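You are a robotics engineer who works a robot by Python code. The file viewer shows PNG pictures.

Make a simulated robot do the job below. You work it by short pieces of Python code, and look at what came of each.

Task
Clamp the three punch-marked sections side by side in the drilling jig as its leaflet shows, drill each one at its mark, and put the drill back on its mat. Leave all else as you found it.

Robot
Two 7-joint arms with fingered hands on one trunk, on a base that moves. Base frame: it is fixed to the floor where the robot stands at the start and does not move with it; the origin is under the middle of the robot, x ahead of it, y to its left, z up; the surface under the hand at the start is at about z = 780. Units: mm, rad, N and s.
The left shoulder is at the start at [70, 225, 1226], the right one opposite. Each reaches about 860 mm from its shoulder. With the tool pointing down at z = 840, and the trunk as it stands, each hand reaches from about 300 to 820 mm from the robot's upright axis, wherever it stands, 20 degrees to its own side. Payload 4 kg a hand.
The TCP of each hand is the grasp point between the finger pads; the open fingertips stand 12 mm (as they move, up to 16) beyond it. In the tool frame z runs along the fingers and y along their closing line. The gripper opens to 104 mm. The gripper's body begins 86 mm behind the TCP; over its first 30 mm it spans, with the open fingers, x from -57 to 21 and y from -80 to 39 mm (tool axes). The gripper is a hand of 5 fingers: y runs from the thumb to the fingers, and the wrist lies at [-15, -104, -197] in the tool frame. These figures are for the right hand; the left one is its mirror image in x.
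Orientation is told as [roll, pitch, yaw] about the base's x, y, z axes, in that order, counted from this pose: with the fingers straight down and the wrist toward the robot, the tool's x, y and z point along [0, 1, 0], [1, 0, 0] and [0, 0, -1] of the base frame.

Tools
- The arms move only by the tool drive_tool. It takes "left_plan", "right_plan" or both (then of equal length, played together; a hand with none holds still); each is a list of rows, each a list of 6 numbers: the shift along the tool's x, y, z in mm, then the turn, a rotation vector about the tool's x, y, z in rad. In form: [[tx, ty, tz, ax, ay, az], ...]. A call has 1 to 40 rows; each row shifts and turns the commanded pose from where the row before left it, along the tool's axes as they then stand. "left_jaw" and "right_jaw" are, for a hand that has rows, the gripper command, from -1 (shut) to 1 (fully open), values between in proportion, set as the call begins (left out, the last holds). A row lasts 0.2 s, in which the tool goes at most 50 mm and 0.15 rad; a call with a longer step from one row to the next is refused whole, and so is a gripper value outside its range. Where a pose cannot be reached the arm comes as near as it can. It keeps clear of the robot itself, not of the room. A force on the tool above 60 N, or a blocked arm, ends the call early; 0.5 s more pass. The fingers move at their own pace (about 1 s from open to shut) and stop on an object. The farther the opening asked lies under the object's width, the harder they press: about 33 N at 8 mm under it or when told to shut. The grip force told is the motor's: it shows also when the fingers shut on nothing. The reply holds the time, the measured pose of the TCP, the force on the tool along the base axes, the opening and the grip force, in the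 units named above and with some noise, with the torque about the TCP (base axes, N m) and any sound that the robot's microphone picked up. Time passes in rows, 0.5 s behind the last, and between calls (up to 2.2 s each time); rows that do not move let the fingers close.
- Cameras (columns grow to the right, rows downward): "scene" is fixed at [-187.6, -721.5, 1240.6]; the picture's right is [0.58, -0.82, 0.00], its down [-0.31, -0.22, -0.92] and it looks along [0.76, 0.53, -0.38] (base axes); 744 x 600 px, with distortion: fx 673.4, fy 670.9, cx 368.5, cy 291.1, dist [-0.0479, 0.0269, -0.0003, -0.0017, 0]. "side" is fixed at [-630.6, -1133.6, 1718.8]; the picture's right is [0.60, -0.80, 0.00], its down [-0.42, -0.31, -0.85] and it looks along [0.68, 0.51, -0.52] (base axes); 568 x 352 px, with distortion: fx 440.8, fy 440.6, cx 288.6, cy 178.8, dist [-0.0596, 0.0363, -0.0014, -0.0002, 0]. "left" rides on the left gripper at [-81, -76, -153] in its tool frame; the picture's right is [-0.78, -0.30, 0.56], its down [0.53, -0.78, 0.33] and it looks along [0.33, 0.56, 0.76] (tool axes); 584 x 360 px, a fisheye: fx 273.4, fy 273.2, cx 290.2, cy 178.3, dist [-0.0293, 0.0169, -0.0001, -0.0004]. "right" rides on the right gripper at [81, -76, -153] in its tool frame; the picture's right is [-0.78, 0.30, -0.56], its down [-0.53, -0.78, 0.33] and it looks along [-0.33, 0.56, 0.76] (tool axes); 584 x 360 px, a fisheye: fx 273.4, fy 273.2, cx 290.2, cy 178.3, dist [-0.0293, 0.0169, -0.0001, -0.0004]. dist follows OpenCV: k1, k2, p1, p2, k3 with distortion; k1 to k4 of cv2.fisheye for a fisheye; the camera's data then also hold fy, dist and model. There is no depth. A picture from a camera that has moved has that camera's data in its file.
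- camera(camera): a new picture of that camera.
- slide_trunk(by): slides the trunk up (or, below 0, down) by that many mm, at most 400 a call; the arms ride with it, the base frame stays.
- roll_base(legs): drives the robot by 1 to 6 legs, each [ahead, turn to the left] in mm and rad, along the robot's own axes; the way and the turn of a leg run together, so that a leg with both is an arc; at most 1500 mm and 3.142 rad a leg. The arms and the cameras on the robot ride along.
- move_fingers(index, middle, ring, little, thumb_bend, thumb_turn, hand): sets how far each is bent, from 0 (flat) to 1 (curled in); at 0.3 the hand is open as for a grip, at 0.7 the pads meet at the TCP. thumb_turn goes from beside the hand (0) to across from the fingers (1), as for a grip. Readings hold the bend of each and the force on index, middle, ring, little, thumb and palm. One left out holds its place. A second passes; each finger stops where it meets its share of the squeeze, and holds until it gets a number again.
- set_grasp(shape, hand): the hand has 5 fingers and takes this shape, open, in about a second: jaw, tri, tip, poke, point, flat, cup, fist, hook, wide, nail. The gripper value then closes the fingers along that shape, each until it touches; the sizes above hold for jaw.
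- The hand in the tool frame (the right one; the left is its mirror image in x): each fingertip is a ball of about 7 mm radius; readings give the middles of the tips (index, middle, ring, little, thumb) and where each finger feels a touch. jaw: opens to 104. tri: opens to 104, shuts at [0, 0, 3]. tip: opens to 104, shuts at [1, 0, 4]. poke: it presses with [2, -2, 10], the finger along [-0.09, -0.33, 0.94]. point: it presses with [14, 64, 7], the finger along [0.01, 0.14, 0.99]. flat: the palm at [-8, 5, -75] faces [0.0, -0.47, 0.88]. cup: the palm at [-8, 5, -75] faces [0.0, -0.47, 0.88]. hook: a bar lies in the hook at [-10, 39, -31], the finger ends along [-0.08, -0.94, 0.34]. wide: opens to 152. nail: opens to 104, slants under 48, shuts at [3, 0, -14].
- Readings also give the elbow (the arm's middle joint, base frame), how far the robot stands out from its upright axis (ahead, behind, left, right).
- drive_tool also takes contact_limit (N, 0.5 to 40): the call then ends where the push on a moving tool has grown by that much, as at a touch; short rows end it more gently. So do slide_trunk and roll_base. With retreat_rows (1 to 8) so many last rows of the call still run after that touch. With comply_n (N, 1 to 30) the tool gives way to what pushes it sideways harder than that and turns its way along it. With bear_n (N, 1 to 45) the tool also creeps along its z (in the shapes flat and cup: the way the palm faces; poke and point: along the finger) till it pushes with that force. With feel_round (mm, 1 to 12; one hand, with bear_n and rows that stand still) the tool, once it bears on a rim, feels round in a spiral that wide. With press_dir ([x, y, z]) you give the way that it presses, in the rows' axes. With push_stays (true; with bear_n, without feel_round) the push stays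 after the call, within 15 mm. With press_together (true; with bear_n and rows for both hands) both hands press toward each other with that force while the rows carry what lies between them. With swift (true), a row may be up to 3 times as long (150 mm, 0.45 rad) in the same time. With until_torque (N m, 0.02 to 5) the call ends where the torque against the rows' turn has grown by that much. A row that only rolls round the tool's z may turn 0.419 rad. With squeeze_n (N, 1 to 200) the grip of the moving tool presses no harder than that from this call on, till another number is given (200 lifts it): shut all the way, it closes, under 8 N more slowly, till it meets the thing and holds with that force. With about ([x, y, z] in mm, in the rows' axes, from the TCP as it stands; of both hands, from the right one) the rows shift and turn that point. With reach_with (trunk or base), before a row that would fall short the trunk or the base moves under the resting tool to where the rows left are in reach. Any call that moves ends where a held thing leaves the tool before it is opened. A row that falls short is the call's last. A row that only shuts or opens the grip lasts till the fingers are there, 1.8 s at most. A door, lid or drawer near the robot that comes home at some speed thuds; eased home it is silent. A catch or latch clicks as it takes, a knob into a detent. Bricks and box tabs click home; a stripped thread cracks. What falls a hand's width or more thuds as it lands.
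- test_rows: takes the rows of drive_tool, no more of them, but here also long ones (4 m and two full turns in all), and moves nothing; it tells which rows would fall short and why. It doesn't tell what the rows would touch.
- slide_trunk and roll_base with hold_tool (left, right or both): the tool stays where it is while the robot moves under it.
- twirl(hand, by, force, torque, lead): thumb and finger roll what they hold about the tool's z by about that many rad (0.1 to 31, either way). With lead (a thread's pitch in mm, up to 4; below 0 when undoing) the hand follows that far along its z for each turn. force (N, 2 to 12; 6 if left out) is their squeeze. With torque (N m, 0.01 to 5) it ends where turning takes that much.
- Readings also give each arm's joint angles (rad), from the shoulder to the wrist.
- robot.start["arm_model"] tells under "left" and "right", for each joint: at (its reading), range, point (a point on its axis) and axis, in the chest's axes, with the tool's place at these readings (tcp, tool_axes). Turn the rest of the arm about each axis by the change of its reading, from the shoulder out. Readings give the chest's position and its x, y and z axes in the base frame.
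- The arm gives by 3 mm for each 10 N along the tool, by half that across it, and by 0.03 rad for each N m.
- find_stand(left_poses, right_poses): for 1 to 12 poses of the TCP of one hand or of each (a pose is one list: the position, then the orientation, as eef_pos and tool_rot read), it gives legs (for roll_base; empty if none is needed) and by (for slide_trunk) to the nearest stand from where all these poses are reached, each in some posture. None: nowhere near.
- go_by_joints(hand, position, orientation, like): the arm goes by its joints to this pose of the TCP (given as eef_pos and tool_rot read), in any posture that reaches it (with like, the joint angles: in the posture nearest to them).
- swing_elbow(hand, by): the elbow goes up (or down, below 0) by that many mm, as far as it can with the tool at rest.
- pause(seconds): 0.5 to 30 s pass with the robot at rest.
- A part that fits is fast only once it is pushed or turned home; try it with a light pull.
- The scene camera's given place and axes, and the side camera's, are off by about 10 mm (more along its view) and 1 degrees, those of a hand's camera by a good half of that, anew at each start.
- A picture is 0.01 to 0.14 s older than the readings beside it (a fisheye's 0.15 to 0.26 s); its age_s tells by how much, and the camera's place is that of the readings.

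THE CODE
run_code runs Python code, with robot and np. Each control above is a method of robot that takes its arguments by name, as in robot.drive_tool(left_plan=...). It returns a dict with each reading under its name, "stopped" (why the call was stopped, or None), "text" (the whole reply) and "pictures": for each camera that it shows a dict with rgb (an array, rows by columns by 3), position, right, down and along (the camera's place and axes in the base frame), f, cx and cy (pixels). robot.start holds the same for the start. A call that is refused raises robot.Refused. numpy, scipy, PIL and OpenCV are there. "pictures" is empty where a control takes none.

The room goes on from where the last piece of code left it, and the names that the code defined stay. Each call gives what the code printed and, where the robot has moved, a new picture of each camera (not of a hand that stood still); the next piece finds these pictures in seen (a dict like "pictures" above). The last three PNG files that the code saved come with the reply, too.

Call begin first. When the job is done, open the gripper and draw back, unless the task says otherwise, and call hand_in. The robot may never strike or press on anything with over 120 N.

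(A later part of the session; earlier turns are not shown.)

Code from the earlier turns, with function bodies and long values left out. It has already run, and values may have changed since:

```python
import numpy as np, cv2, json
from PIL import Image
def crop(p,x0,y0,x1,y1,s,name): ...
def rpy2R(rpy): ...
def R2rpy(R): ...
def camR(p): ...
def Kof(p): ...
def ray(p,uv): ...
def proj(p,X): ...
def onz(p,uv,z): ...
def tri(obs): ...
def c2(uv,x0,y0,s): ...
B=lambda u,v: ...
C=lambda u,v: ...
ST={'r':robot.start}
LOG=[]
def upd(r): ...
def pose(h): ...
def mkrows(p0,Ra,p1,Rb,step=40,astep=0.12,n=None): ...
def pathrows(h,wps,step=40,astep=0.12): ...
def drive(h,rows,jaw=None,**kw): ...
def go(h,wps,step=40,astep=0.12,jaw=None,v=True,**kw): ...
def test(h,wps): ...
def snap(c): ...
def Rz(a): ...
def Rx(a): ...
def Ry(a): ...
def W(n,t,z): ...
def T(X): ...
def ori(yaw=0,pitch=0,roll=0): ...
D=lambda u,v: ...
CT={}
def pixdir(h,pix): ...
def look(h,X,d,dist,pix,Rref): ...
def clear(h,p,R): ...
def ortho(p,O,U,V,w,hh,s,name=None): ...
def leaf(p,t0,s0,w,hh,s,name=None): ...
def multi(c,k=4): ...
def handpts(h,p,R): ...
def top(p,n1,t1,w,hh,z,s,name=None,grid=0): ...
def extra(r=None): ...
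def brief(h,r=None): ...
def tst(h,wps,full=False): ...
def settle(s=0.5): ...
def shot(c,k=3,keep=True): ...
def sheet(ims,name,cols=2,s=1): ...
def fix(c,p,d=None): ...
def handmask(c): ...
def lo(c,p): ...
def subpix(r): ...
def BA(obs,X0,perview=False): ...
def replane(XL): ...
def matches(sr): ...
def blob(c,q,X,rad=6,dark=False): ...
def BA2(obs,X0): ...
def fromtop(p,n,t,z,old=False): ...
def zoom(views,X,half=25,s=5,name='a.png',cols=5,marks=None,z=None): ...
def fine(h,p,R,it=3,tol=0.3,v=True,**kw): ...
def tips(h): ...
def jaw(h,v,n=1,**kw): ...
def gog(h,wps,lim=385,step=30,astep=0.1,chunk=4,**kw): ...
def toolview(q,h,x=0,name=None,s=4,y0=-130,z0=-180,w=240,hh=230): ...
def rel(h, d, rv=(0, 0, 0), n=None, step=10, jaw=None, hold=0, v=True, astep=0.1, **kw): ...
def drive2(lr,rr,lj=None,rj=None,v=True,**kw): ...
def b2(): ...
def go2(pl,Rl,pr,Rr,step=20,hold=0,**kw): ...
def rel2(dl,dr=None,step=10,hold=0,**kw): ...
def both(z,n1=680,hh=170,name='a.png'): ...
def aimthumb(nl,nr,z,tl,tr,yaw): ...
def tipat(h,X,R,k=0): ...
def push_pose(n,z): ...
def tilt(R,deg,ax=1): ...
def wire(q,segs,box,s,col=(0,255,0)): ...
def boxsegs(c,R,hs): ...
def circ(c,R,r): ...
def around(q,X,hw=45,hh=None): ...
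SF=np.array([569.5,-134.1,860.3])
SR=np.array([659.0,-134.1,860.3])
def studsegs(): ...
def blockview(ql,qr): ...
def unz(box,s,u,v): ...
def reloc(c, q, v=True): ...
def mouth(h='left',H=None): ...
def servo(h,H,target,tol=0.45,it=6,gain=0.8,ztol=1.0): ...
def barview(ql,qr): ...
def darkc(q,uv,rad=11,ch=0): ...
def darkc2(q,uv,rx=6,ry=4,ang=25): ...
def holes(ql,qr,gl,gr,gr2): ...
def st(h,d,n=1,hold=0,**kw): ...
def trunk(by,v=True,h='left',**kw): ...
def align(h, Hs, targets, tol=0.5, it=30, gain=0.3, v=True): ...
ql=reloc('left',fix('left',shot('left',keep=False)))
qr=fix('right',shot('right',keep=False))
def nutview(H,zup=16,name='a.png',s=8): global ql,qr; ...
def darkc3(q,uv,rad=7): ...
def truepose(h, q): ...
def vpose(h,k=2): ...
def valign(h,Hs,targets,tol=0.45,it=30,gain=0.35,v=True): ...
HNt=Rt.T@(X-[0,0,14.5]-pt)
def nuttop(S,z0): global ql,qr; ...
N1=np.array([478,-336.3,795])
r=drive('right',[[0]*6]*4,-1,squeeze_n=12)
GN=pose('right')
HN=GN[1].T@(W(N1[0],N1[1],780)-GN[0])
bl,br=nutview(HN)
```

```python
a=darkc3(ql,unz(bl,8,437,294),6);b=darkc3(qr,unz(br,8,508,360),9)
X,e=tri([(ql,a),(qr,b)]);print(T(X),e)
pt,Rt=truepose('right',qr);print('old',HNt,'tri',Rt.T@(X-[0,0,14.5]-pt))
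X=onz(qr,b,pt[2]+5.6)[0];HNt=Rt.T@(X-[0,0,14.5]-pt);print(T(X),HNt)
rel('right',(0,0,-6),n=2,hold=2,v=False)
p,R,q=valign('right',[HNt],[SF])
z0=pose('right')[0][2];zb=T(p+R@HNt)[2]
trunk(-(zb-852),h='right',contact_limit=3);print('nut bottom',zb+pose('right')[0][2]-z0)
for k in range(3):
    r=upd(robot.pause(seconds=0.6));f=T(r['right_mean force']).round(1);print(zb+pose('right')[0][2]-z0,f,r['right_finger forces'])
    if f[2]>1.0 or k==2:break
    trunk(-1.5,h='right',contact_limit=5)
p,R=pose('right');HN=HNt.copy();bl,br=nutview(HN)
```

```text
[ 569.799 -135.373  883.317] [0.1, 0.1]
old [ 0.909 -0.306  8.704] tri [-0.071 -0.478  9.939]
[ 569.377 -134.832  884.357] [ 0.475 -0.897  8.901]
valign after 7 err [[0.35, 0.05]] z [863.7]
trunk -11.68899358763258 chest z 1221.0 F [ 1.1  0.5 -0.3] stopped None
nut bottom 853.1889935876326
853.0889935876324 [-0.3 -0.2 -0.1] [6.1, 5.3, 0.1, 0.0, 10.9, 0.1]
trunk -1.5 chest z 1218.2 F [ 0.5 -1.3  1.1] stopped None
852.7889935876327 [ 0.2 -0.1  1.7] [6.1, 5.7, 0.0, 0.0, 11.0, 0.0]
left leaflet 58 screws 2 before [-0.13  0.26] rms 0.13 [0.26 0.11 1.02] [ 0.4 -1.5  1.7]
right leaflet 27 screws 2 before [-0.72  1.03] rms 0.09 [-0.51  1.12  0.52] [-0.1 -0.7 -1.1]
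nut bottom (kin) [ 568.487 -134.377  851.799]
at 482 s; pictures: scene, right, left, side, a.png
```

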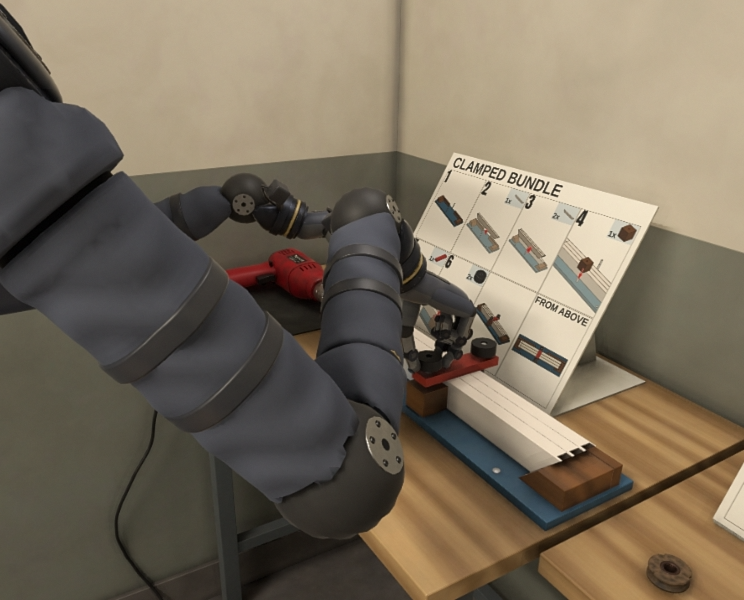

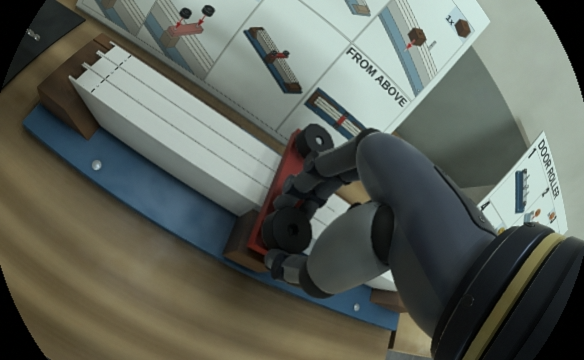

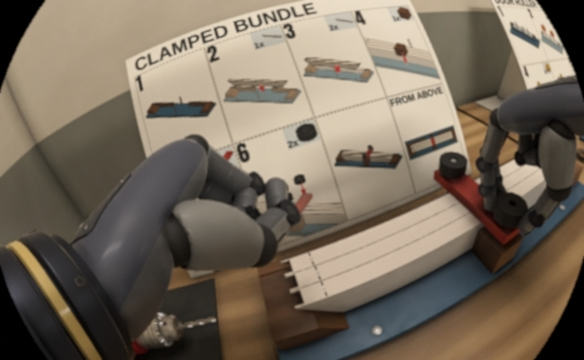

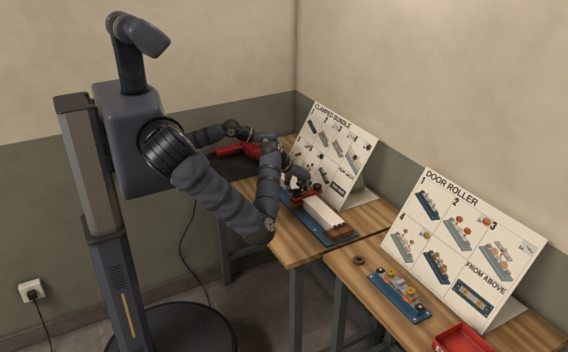

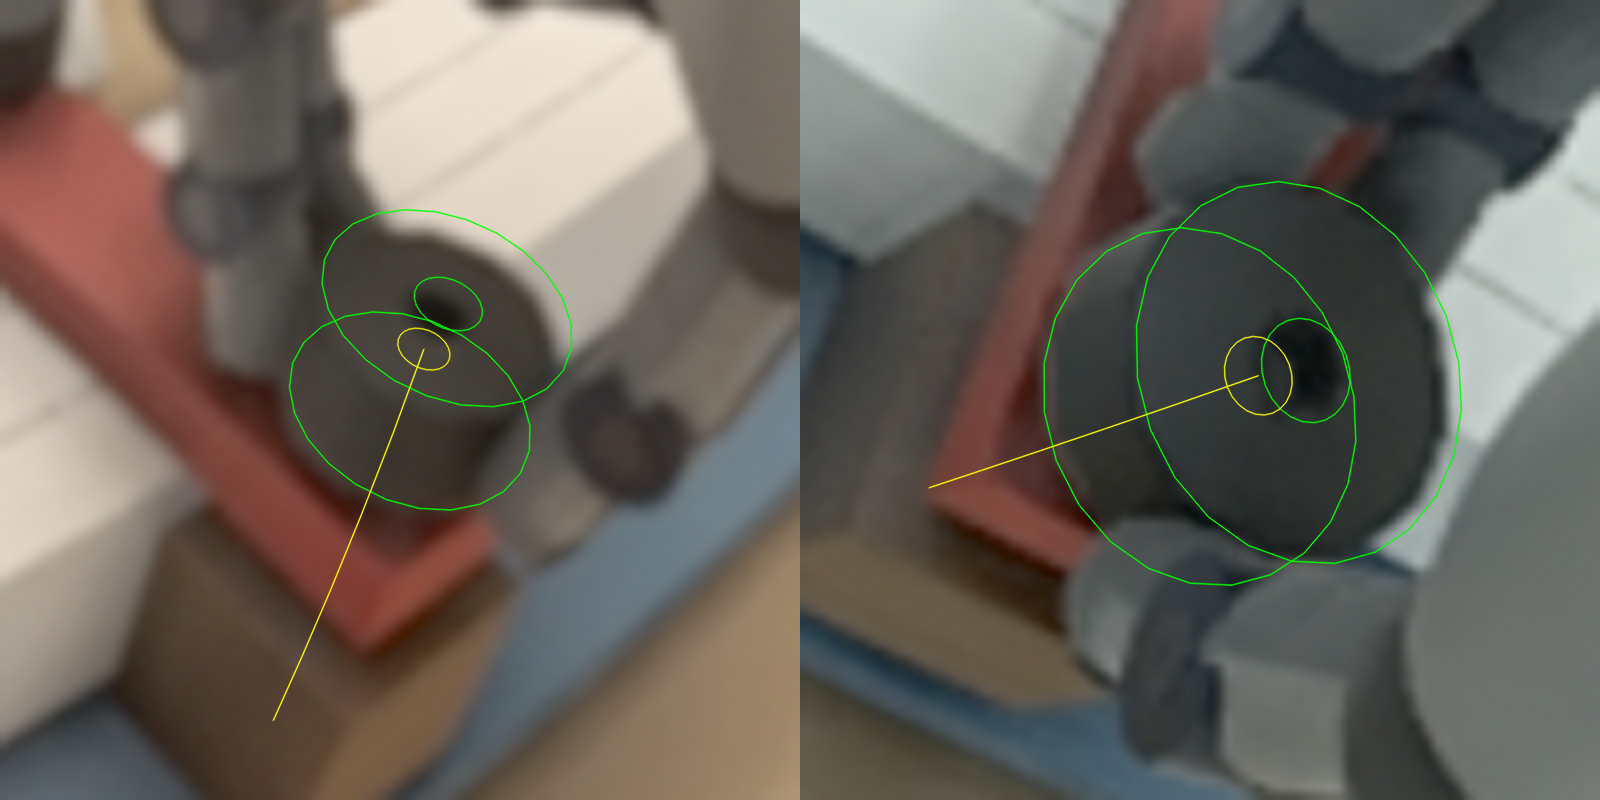

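```python
jaw('right',-0.15,3);trunk(45,h='right')
upd(robot.set_grasp(shape='tip',hand='right'));jaw('right',-0.18,3)
trunk(874-pose('right')[0][2],h='right',contact_limit=3)
align('right',[np.array([0,-1,3.])],[SF],tol=0.7,it=12)
trunk(863-pose('right')[0][2],h='right',contact_limit=3)
r=upd(robot.twirl(hand='right',by=12.5,force=6,lead=1.5));brief('right');print(r['right_fingertips'])
nuttop(SF,862)
```

```text
trunk 45 chest z 1262.8 F [ 0.  -1.  -0.3] stopped None
trunk -29.399999999999977 chest z 1232.9 F [-0.6 -0.5 -0.8] stopped None
aligned after 3 err [[-0.11, -0.13]] z [np.float64(870.3)]
trunk -10.299999999999955 chest z 1223.4 F [1.2 0.1 0. ] stopped None
right t 533.3 ntz [ 571.3 -134.2  862.9] rpy [ 0.1 -0.1  0. ] F [-0.4 -0.1  0.7] Tq [ 0.02 -0.01 -0.01] gap 30.6 gf 0.0 ff [0.0, 0.0, 0.1, 0.1, 0.0, 0.1] elb [ 300. -396.  968.] stopped: None
   >> left_mean force: [0.18, -0.08, -0.05]
   >> right_mean force: [-0.38, 0.28, 0.06]
   >> fingers rolled: 12.479
   >> strokes: 19
[[6.8, 23.2, 3.9], [-8.8, -3.1, -50.8], [-24.6, -6.7, -59.1], [-36.6, -7.1, -65.4], [-7.3, -26.0, 4.3]]
at 534 s; pictures: scene, right, left, side, a.png
```

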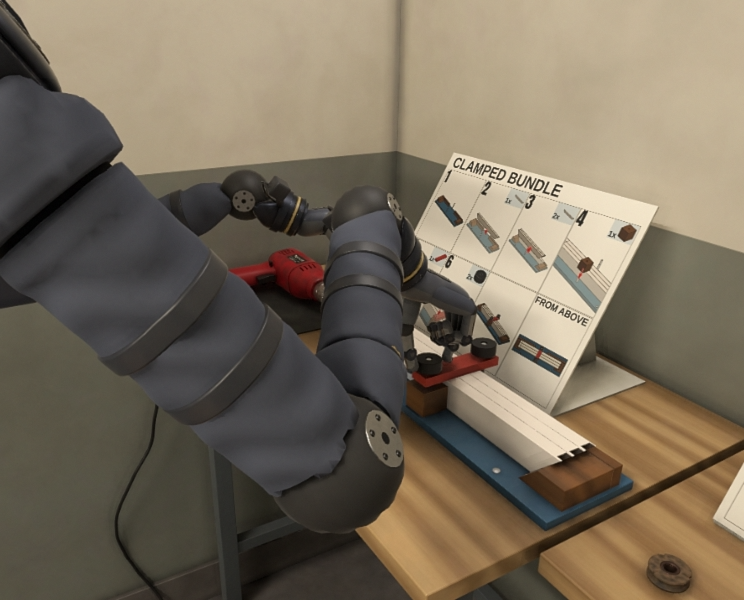

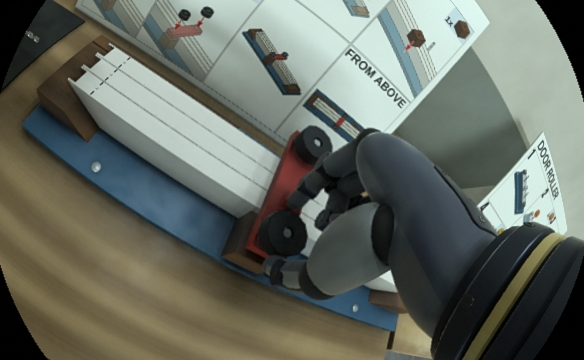

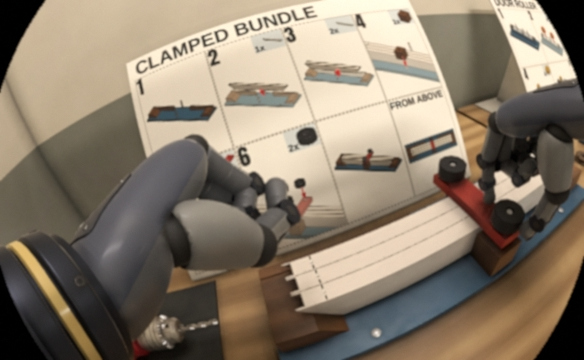

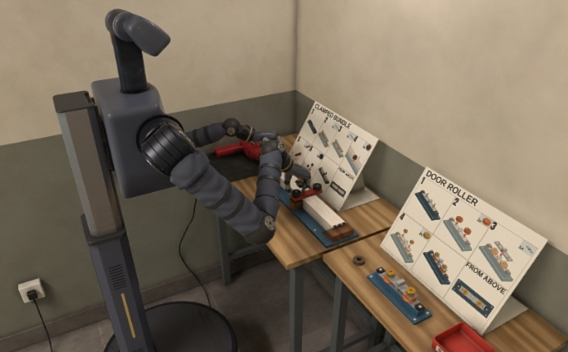

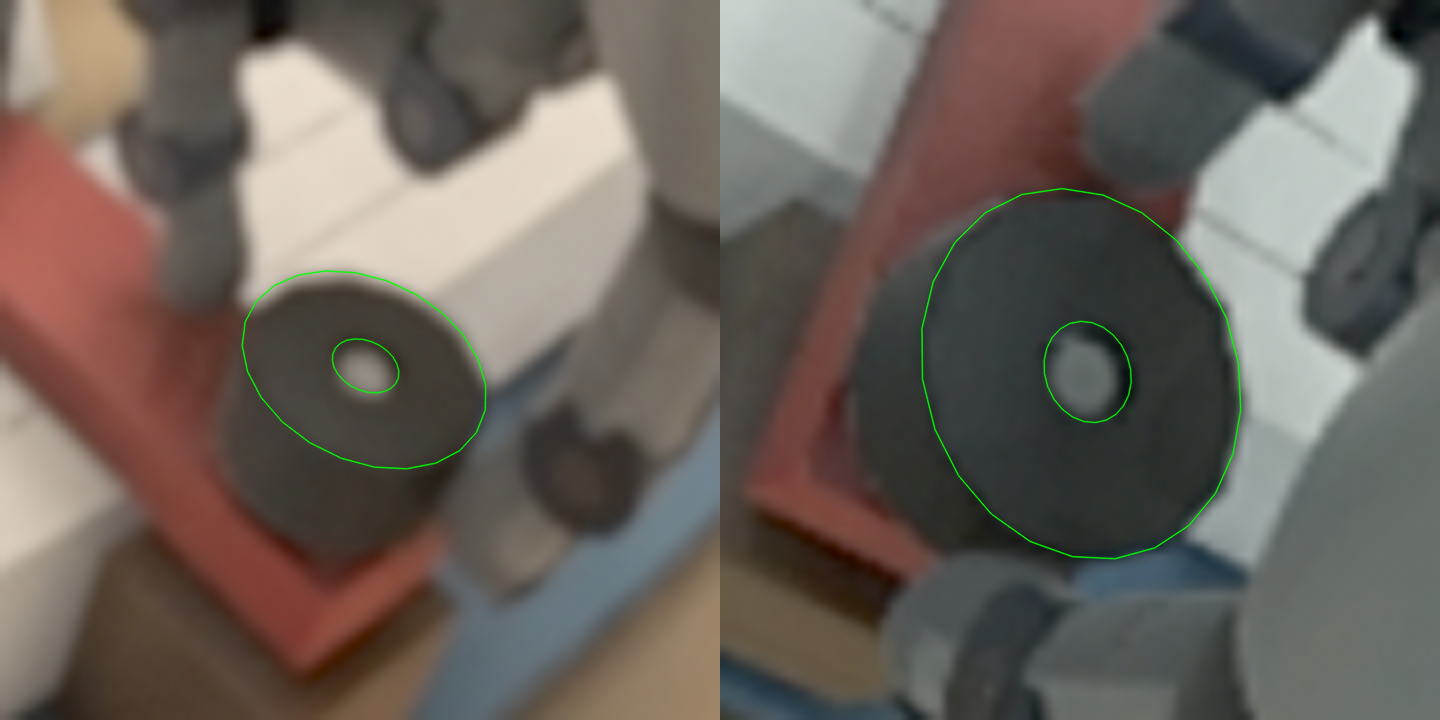

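```python
def prep(S,z=858.8):
    jaw('right',-0.18,2)
    align('right',[np.array([0,-1,3.])],[S],tol=0.8,it=10)
    for _ in range(2):
        dz=z-pose('right')[0][2]
        if abs(dz)>0.7: trunk(dz,h='right',contact_limit=3)
def hop(S):
    jaw('right',-0.18,2);trunk(25,h='right',v=False);p=T(pose('right')[0])
    go('right',[(W(S[0]+1,S[1],p[2]),ori(0))],step=20,v=False);trunk(874-pose('right')[0][2],h='right',contact_limit=3)
prep(SF)
r=upd(robot.twirl(hand='right',by=9,force=6,torque=0.05,lead=0.1));brief('right')
nuttop(SF,858.7)
```

```text
aligned after 0 err [[-0.78, 0.12]] z [np.float64(859.9)]
trunk -4.100000000000023 chest z 1219.7 F [-0.8  0.3 -0.2] stopped None
trunk 2.199999999999932 chest z 1219.7 F [0.1 0.7 0. ] stopped None
right t 552.5 ntz [ 570.4 -134.9  859. ] rpy [ 0.1 -0.1  0. ] F [-0.8 -0.2  0.1] Tq [ 0.03  0.   -0.01] gap 36.3 gf 0.1 ff [0.1, 0.0, 0.0, 0.0, 0.0, 0.1] elb [ 297. -392.  964.] stopped: the twist at the wrist rose to the torque asked for
   >> left_mean force: [0.13, 0.05, 0.03]
   >> right_mean force: [-0.43, 0.37, 0.13]
   >> fingers rolled: 2.705
   >> strokes: 4
at 553 s; pictures: scene, side, a.png
```

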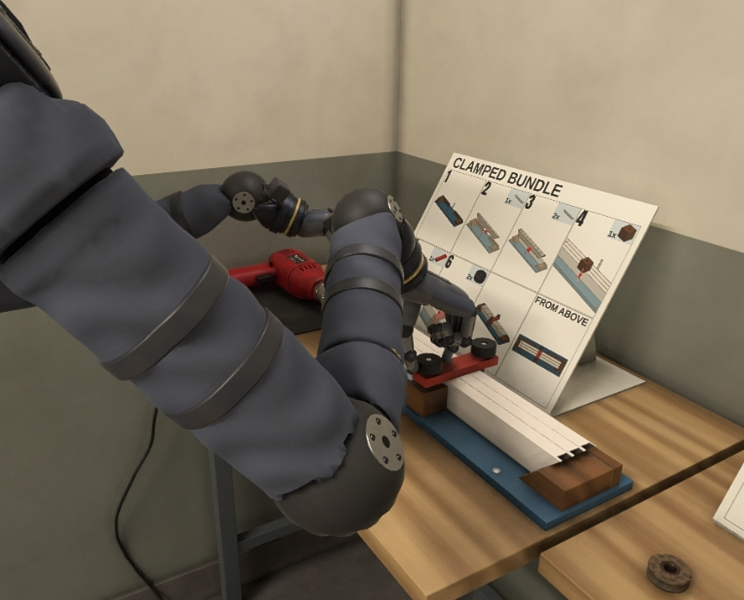

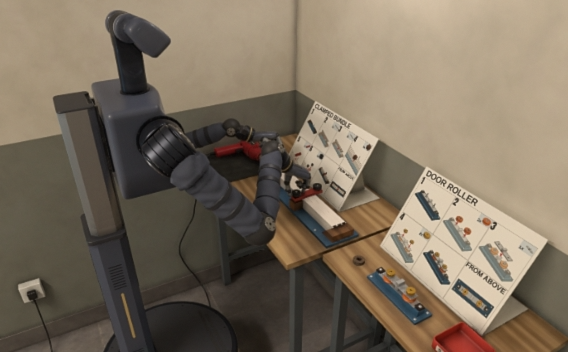

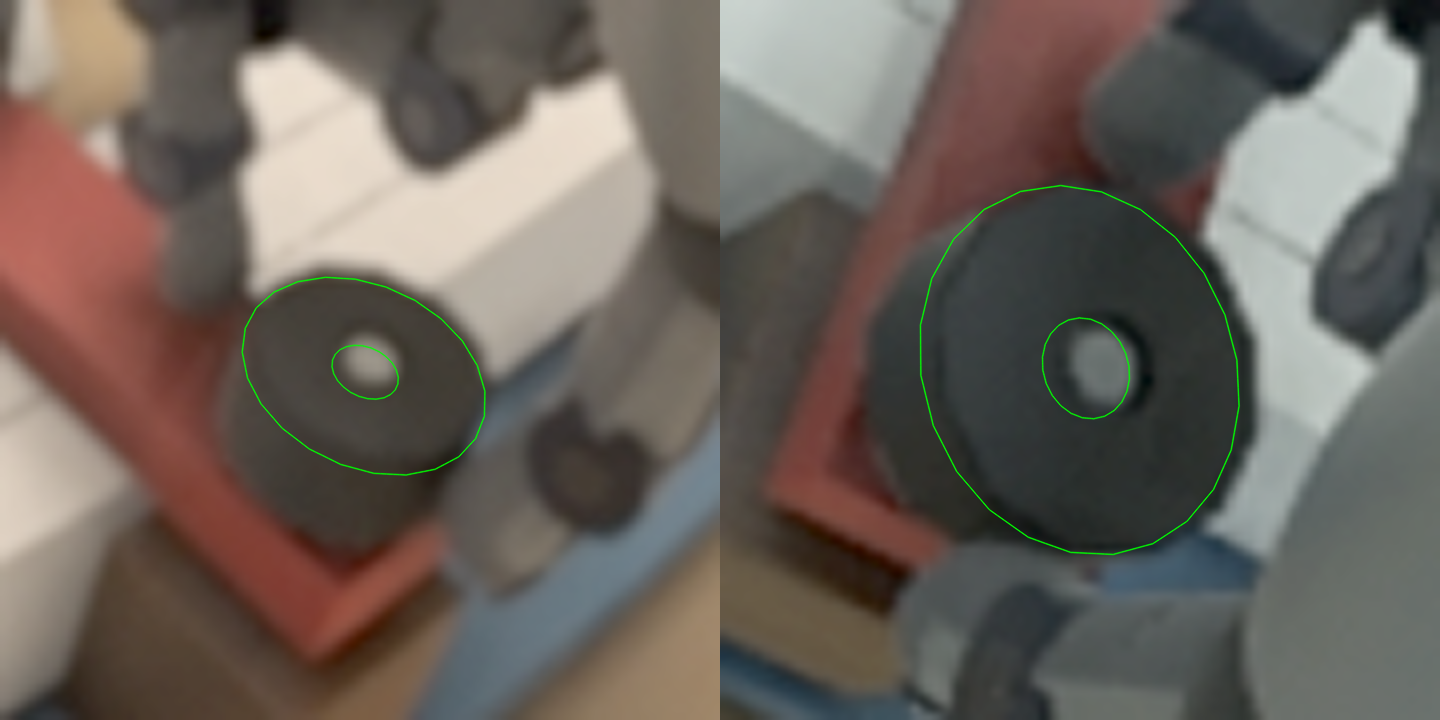

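```python
jaw('right',-0.18,2);trunk(35,h='right',v=False)
go('right',[(W(540,-240,915),ori(0,-10,0))],step=25)
pp,RR=look('right',W(600,-134,850),W(0.75,0.55,-0.42),200,(150,130),ori(0));clear('right',pp,RR)
pp[2]+=18;clear('right',pp,RR)
```

```text
right t 556.9 ntz [ 539.9 -241.8  916.8] rpy [ -0.2 -10.2   0.1] F [-0.5  0.4 -0.9] Tq [-0.05 -0.04  0.01] gap 40.9 gf 0.0 ff [0.0, 0.0, 0.1, 0.1, 0.0, 0.0] elb [ 228. -503. 1017.] stopped: None
tcp [ 601.823 -249.892  815.97 ] rpy [ 24.37  -28.209   0.982] leaflet gap 60.38599082703226 zmin 753.9072526631504 tmax -208.2294586353354
tcp [ 601.823 -249.892  833.97 ] rpy [ 24.37  -28.209   0.982] leaflet gap 69.38599082703226 zmin 771.9072526631504 tmax -208.2294586353354
at 557 s; pictures: scene, right, left, side
```

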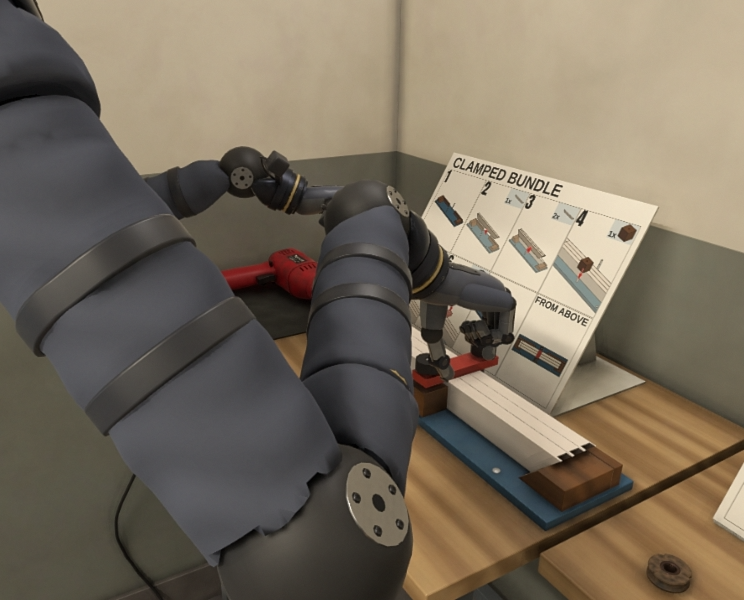

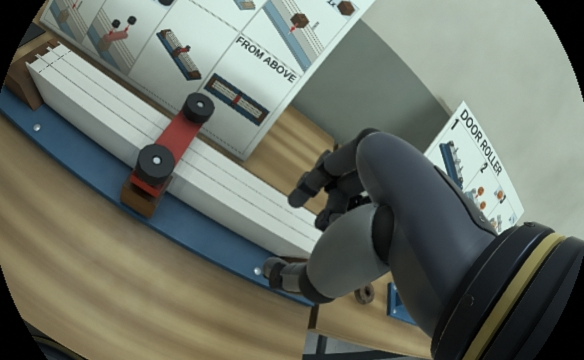

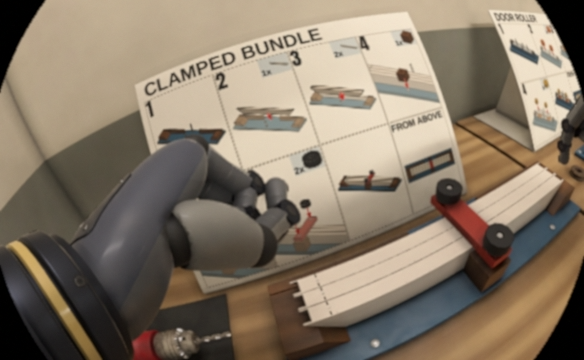

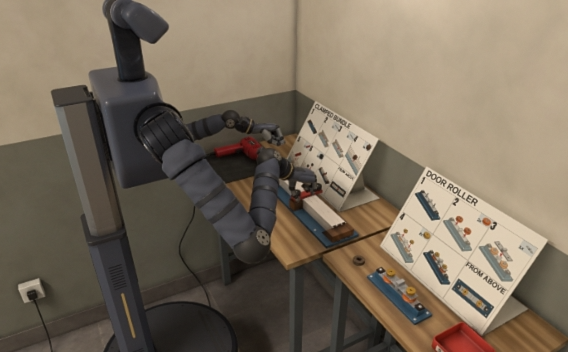

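```python
upd(robot.set_grasp(shape='fist',hand='right'))
pp,RR=W(540,-250,860),ori(-3,-42,8);clear('right',pp,RR);print(T(pp+RR@CT['right'][0]));tst('right',[(pp,RR)])
go('right',[(W(530,-250,890),ori(-3,-30,5)),(pp,RR)],step=15,astep=0.08)
def frontview(q,n,name=None,s=10,t0=-100,z1=880,w=70,hh=70):
    im=ortho(dict(q,rgb=(255*(q['rgb']/255.)**0.6).astype(np.uint8)),W(n,t0,z1),W(0,-1,0),W(0,0,-1),w,hh,s).copy()
    for z in range(int(z1),int(z1-hh),-2):
        v=int((z1-z)*s);cv2.line(im,(0,v),(8 if z%10 else 16,v),(255,255,0),1)
        if z%10==0: cv2.putText(im,str(z),(18,v+4),0,.45,(255,255,0),1)
    if name:Image.fromarray(im).save(name)
    return im
q=reloc('right',fix('right',shot('right',6,keep=False)));print(T(q['position']))
sheet([frontview(q,554),frontview(q,643.5)],'a.png',2)
```

```text
tcp [ 540. -250.  860.] rpy [  8. -42.  -3.] leaflet gap 175.80237181607768 zmin 828.0374649129901 tmax -154.08146552930026
[ 377.907 -182.506  930.118]
   test: every row is in reach
right t 560.6 ntz [ 541.3 -248.6  859.2] rpy [  8.3 -41.9  -3. ] F [-0.7  0.7  0.1] Tq [-0.    0.01  0.03] gap 0.2 gf 0.0 ff [0.0, 0.0, 0.0, 0.0, 0.0, 0.0] elb [ 116. -498.  982.] stopped: None
right leaflet 57 screws 1 before [0.32 0.08] rms 0.14 [ 0.57  0.56 -0.23] [ 0.1 -0.3  1.4]
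[ 377.394 -183.02   930.676]
at 561 s; pictures: scene, right, side, a.png
```

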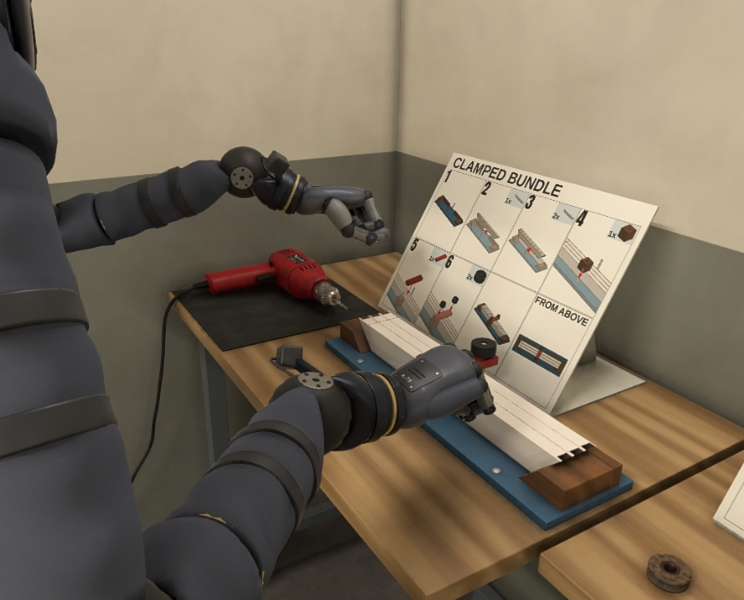

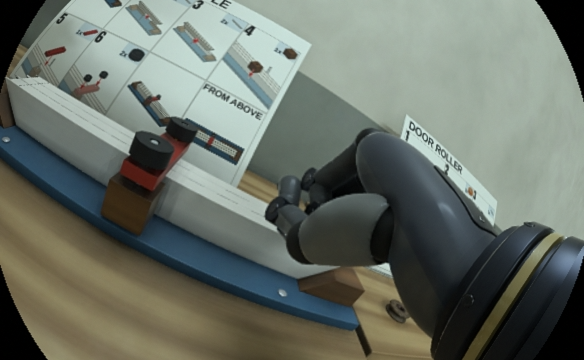

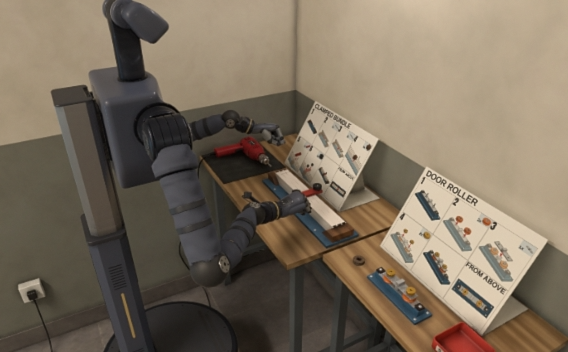

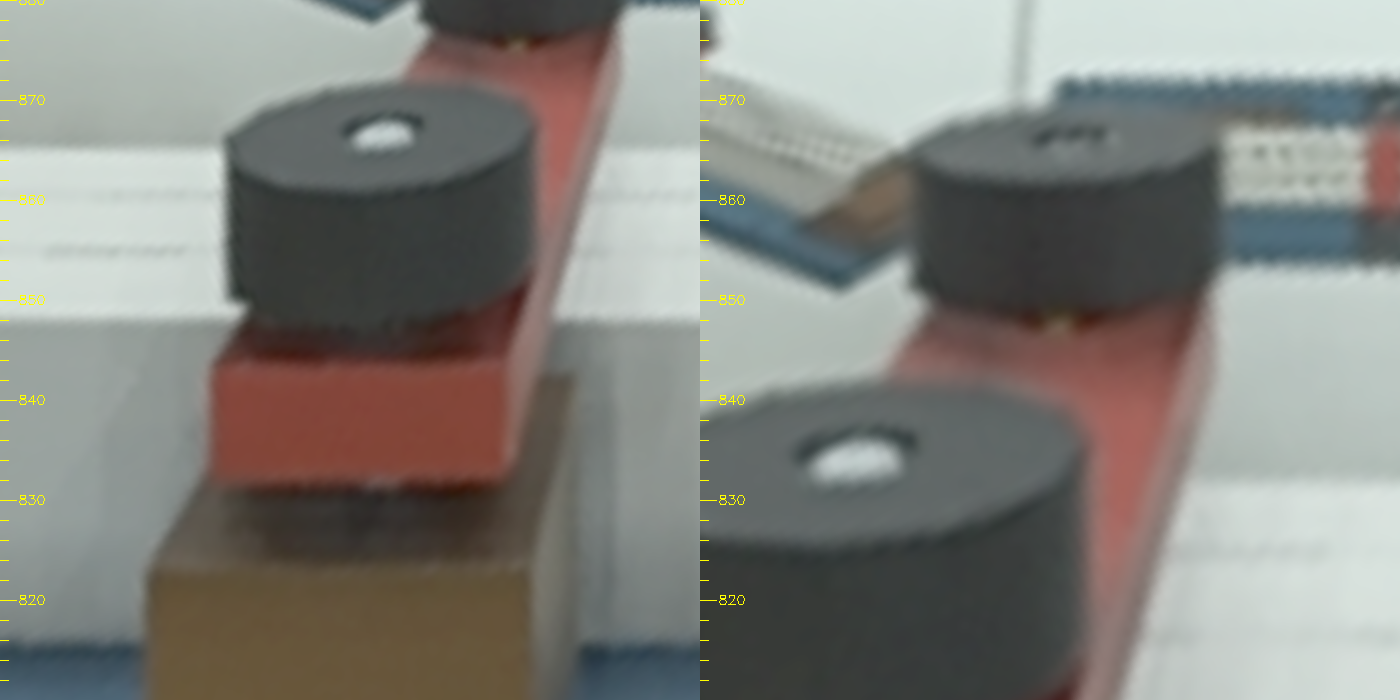

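```python
OBS=(pp.copy(),RR.copy())
def to_nut(S):
    go('right',[(W(540,-240,900),ori(0,-25,4)),(W(S[0],-170,915),ori(0)),(W(S[0]+1,S[1],905),ori(0))],step=20,v=False)
    if ST['r']['right_shape']!='tip': upd(robot.set_grasp(shape='tip',hand='right'))
    jaw('right',-0.18,2);trunk(874-pose('right')[0][2],h='right',contact_limit=3)
def inspect():
    jaw('right',-0.18,2);trunk(35,h='right',v=False)
    go('right',[(W(540,-240,915),ori(0,-10,0))],step=25,v=False);upd(robot.set_grasp(shape='fist',hand='right'))
    go('right',[(W(530,-250,890),ori(-3,-30,5)),OBS],step=15,astep=0.08,v=False)
    q=reloc('right',fix('right',shot('right',6,keep=False)));sheet([frontview(q,554),frontview(q,643.5)],'a.png',2);return q
to_nut(SR);prep(SR,859.3)
r=upd(robot.twirl(hand='right',by=11,force=6,lead=0.3));brief('right')
hop(SF);prep(SF,859)
r=upd(robot.twirl(hand='right',by=7.5,force=6,lead=0.3));brief('right')
q=inspect()
```

```text
trunk -30.5 chest z 1225.6 F [ 0.8 -0.3 -0.1] stopped None
aligned after 0 err [[0.59, -0.03]] z [np.float64(871.6)]
trunk -15.300000000000068 chest z 1212.2 F [ 0.5 -0.6  0.2] stopped None
right t 658.2 ntz [ 665.5 -172.7  856.6] rpy [ -0.1  -2.5 -57. ] F [  5.4 -41.6  14.8] Tq [-0.18  0.32  1.05] gap 49.8 gf 0.0 ff [0.0, 0.0, 0.1, 0.0, 44.2, 0.1] elb [ 341. -253.  990.] stopped: None
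   >> left_mean force: [-0.01, 0.07, 0.04]
   >> right_mean force: [-10.93, -37.46, 13.67]
   >> right_touch: [-, -, -, -, [-11.3, -33.3, 11.4]]
   >> fingers rolled: 8.517
   >> strokes: 13
trunk -7.100000000000023 chest z 1230.1 F [ 0.3 -0.2  0.3] stopped None
aligned after 4 err [[-0.18, -0.47]] z [np.float64(870.6)]
trunk -14.600000000000023 chest z 1216.7 F [-0.   0.3  0.2] stopped None
trunk -1.5 chest z 1216.7 F [-0.5 -0.2  0.5] stopped None
right t 712.3 ntz [ 567.4 -135.6  852.2] rpy [ 0.3 -1.3 74.9] F [-0.4 -0.2  0. ] Tq [0.   0.   0.02] gap 37.7 gf 0.0 ff [0.0, 0.0, 0.0, 0.0, 0.0, 0.0] elb [ 324. -448. 1012.] stopped: it turns too hard, or the strokes slip, at about 0.45 N m
   >> left_mean force: [-0.03, 0.06, -0.01]
   >> right_mean force: [1.34, -0.83, 0.78]
   >> fingers rolled: 2.845
   >> strokes: 6
right leaflet 58 screws 1 before [-0.11 -0.12] rms 0.13 [0.02 0.18 0.03] [ 0.2 -1.2  1.7]
at 721 s; pictures: scene, left, side, a.png
```

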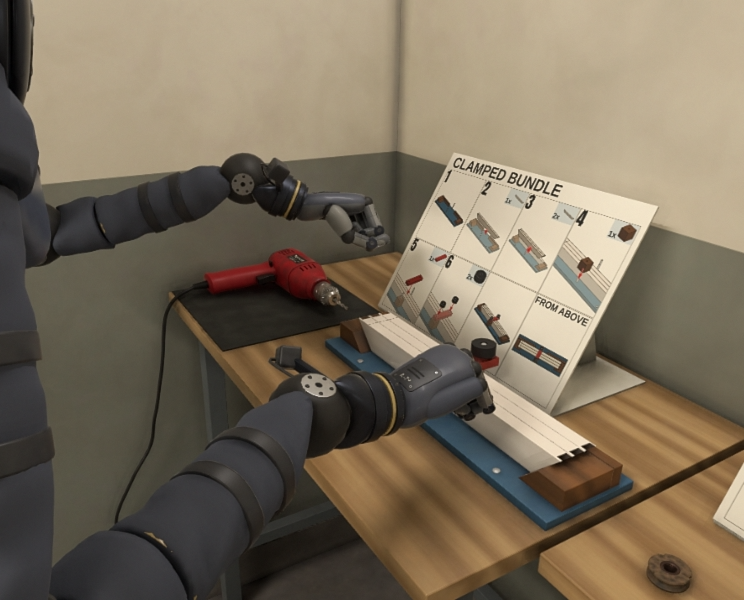

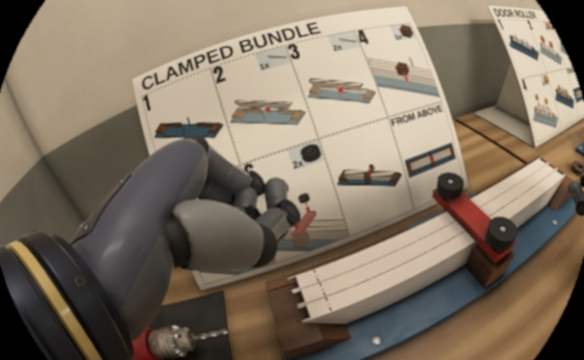

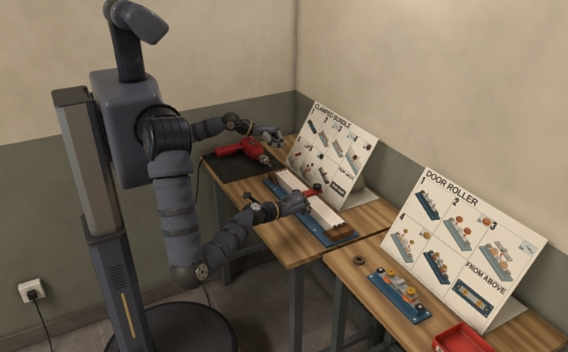

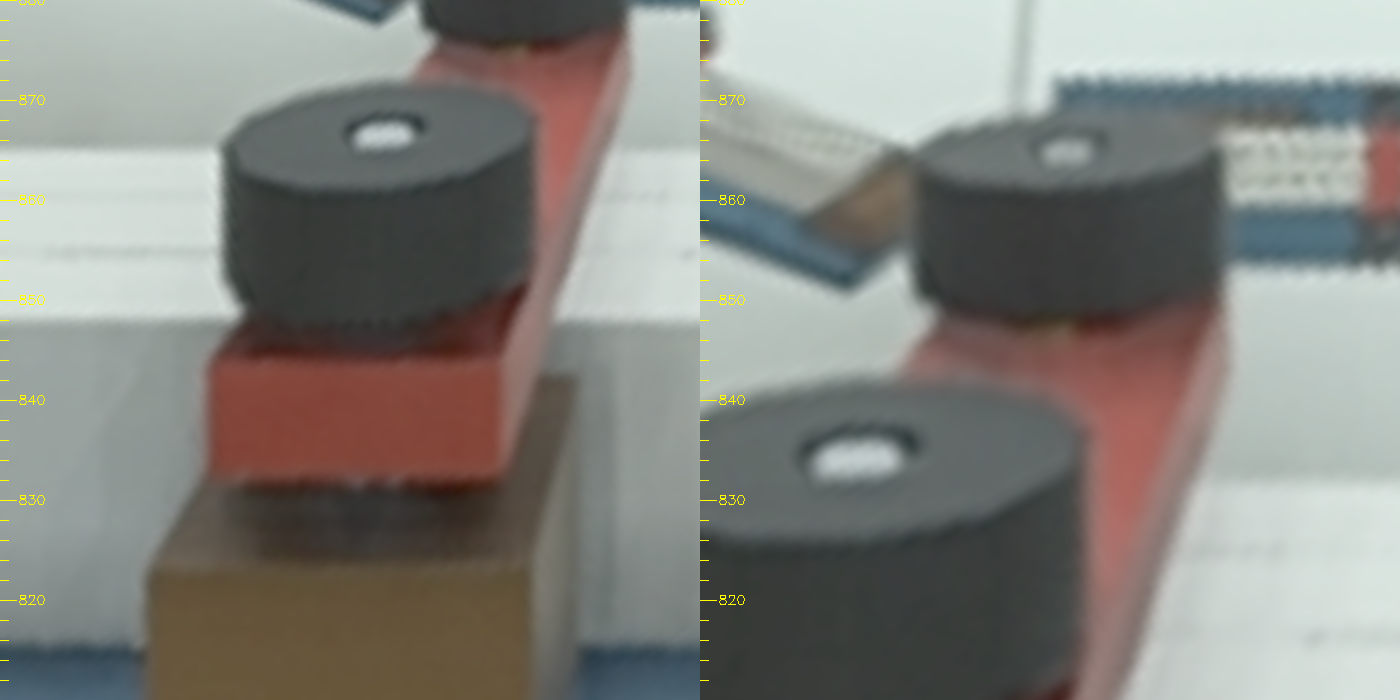

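```python
print([l for L_ in LOG[-120:] for l in L_['text'].split('\n') if any(w in l.lower() for w in('sound','crack','click','thud','heard'))])
pp,RR=W(560,-262,850),ori(8,-50,22);clear('right',pp,RR);print(T(pp+RR@CT['right'][0]),T(pp+RR@[-15,-104,-197]));tst('right',[(pp,RR)])
ql=reloc('left',fix('left',multi('left')));top(ql,700,110,490,170,832,3.2,'a.png',20);
```

```text
[]
tcp [ 560. -262.  850.] rpy [ 22. -50.   8.] leaflet gap 169.1383915123363 zmin 803.3515128294478 tmax -233.6065446317978
[ 378.517 -269.544  902.47 ] [ 371.709 -377.03   884.128]
   test: every row is in reach
left leaflet 55 screws 0 before [-0.04  0.69] rms 0.14 [0.13 0.74 0.63] [ 0.1 -0.9  1.7]
at 721 s; pictures: scene, side, a.png
```

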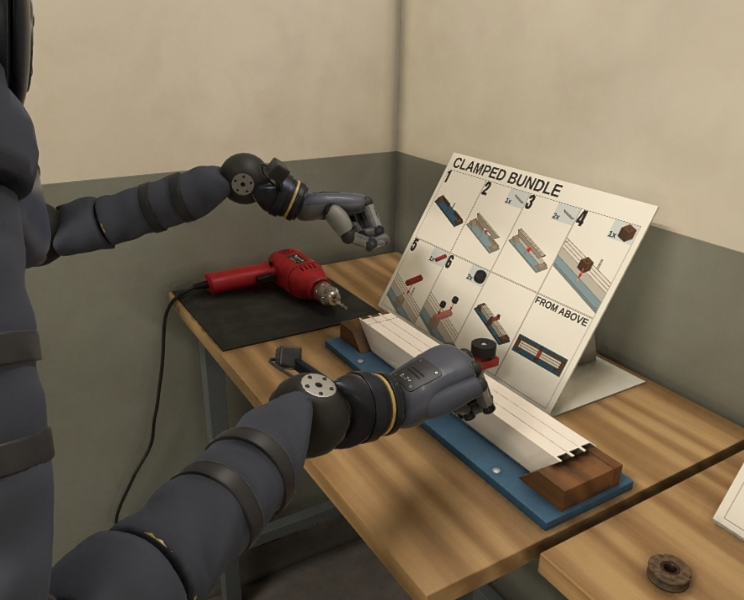

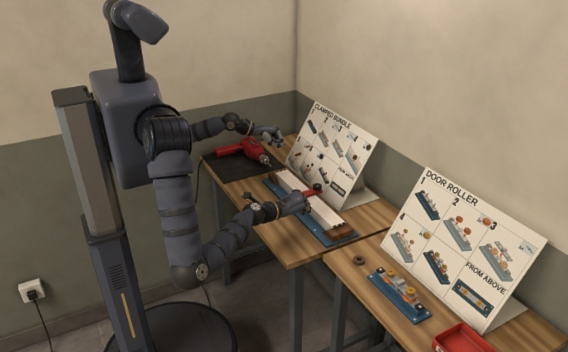

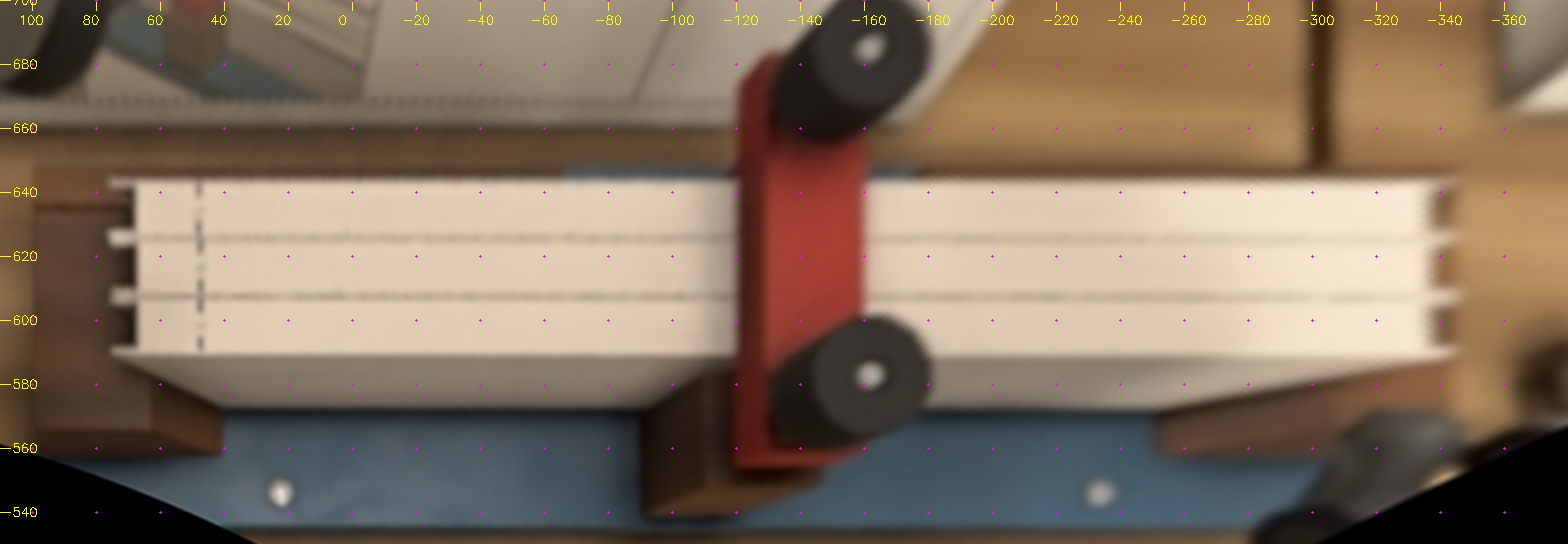

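```python
pp,RR=W(540,-255,860),ori(0,-62,10);clear('right',pp,RR);print(T(pp+RR@CT['right'][0]),T(pp+RR@[-15,-104,-197]));tst('right',[(pp,RR)])
go('right',[(pp,RR)],step=10,astep=0.05)
q=reloc('right',fix('right',shot('right',6,keep=False)));sheet([frontview(q,563,t0=-100),frontview(q,652,t0=-100)],'a.png',2);print(T(q['position']))
```

```text
tcp [ 540. -255.  860.] rpy [ 10. -62.  -0.] leaflet gap 189.47511297041953 zmin 793.824999480613 tmax -172.83734492207304
[ 358.862 -201.799  870.237] [ 322.177 -303.981  858.031]
   test: every row is in reach
right t 723.0 ntz [ 539.6 -257.4  860.3] rpy [ 10.5 -62.   -0.3] F [0.1 0.2 1.2] Tq [-0.02 -0.01 -0.02] gap 0.3 gf 0.0 ff [0.0, 0.0, 0.0, 0.0, 0.0, 0.1] elb [  76. -465.  961.] stopped: None
right leaflet 67 screws 1 before [-0.22  0.02] rms 0.1 [-0.34  0.46 -1.01] [-0.3  0.4  1.7]
[ 356.117 -204.578  870.418]
at 723 s; pictures: scene, right, side, a.png
```

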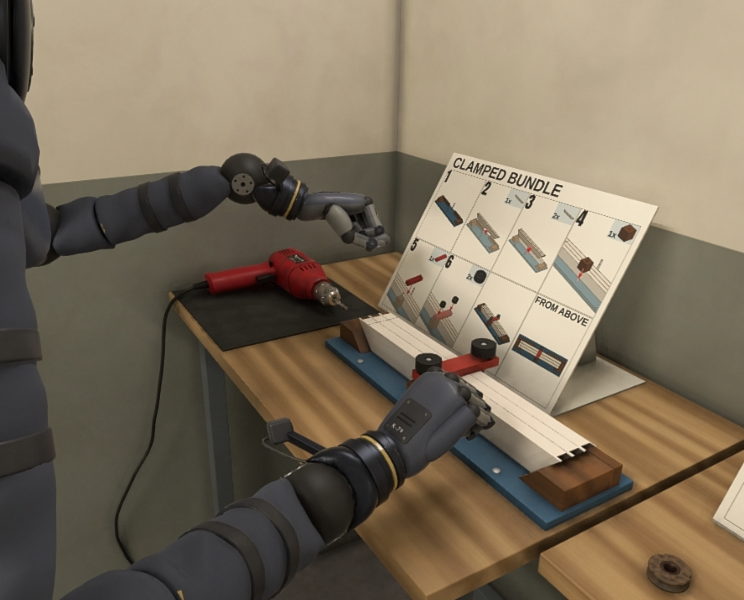

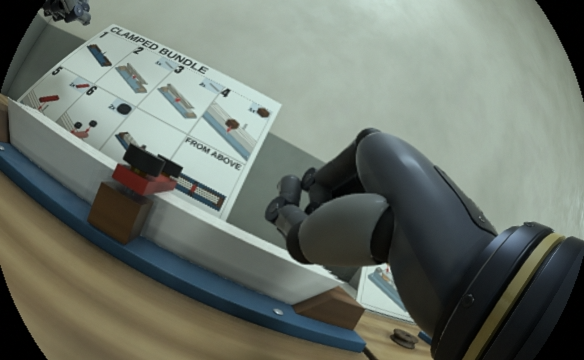

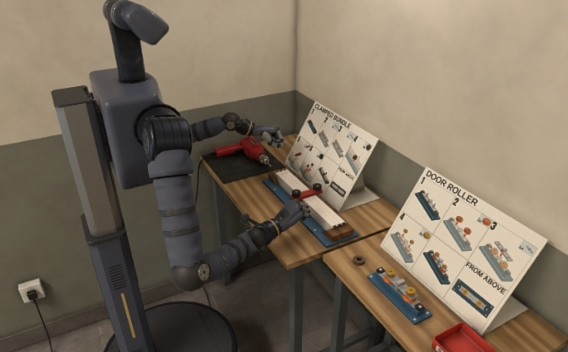

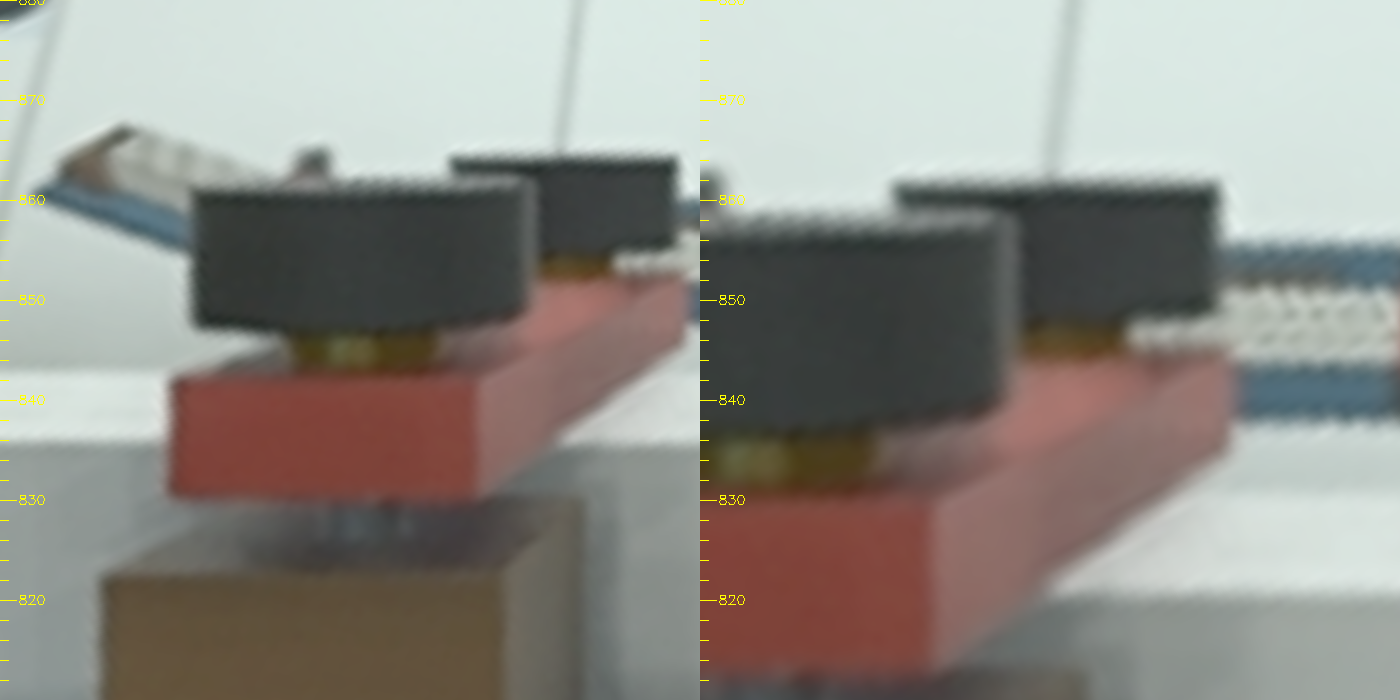

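```python
b2()
from PIL import Image
for c in ['scene','side','left']:
    r=robot.camera(camera=c)
    Image.fromarray(r['pictures'][c]['rgb']).save(f'{c}_now.png')
print(r['text'])
```

```text
left ntz [613.4  65.5 925.5] rpy [-28.  -22.   -0.1] F [ 0.   0.  -0.4] gap 0.1 ff [0.0, 0.0, 0.0, 0.0, 0.0, 0.0] elb [175. 292. 965.]
right ntz [ 540.6 -256.1  859.9] rpy [ 10.5 -62.   -0.3] F [-0.1  0.  -0.3] gap 0.3 ff [0.1, 0.0, 0.1, 0.0, 0.0, 0.0] elb [  76. -465.  961.]
taken
at 723 s; pictures: scene_now.png, side_now.png, left_now.png
```

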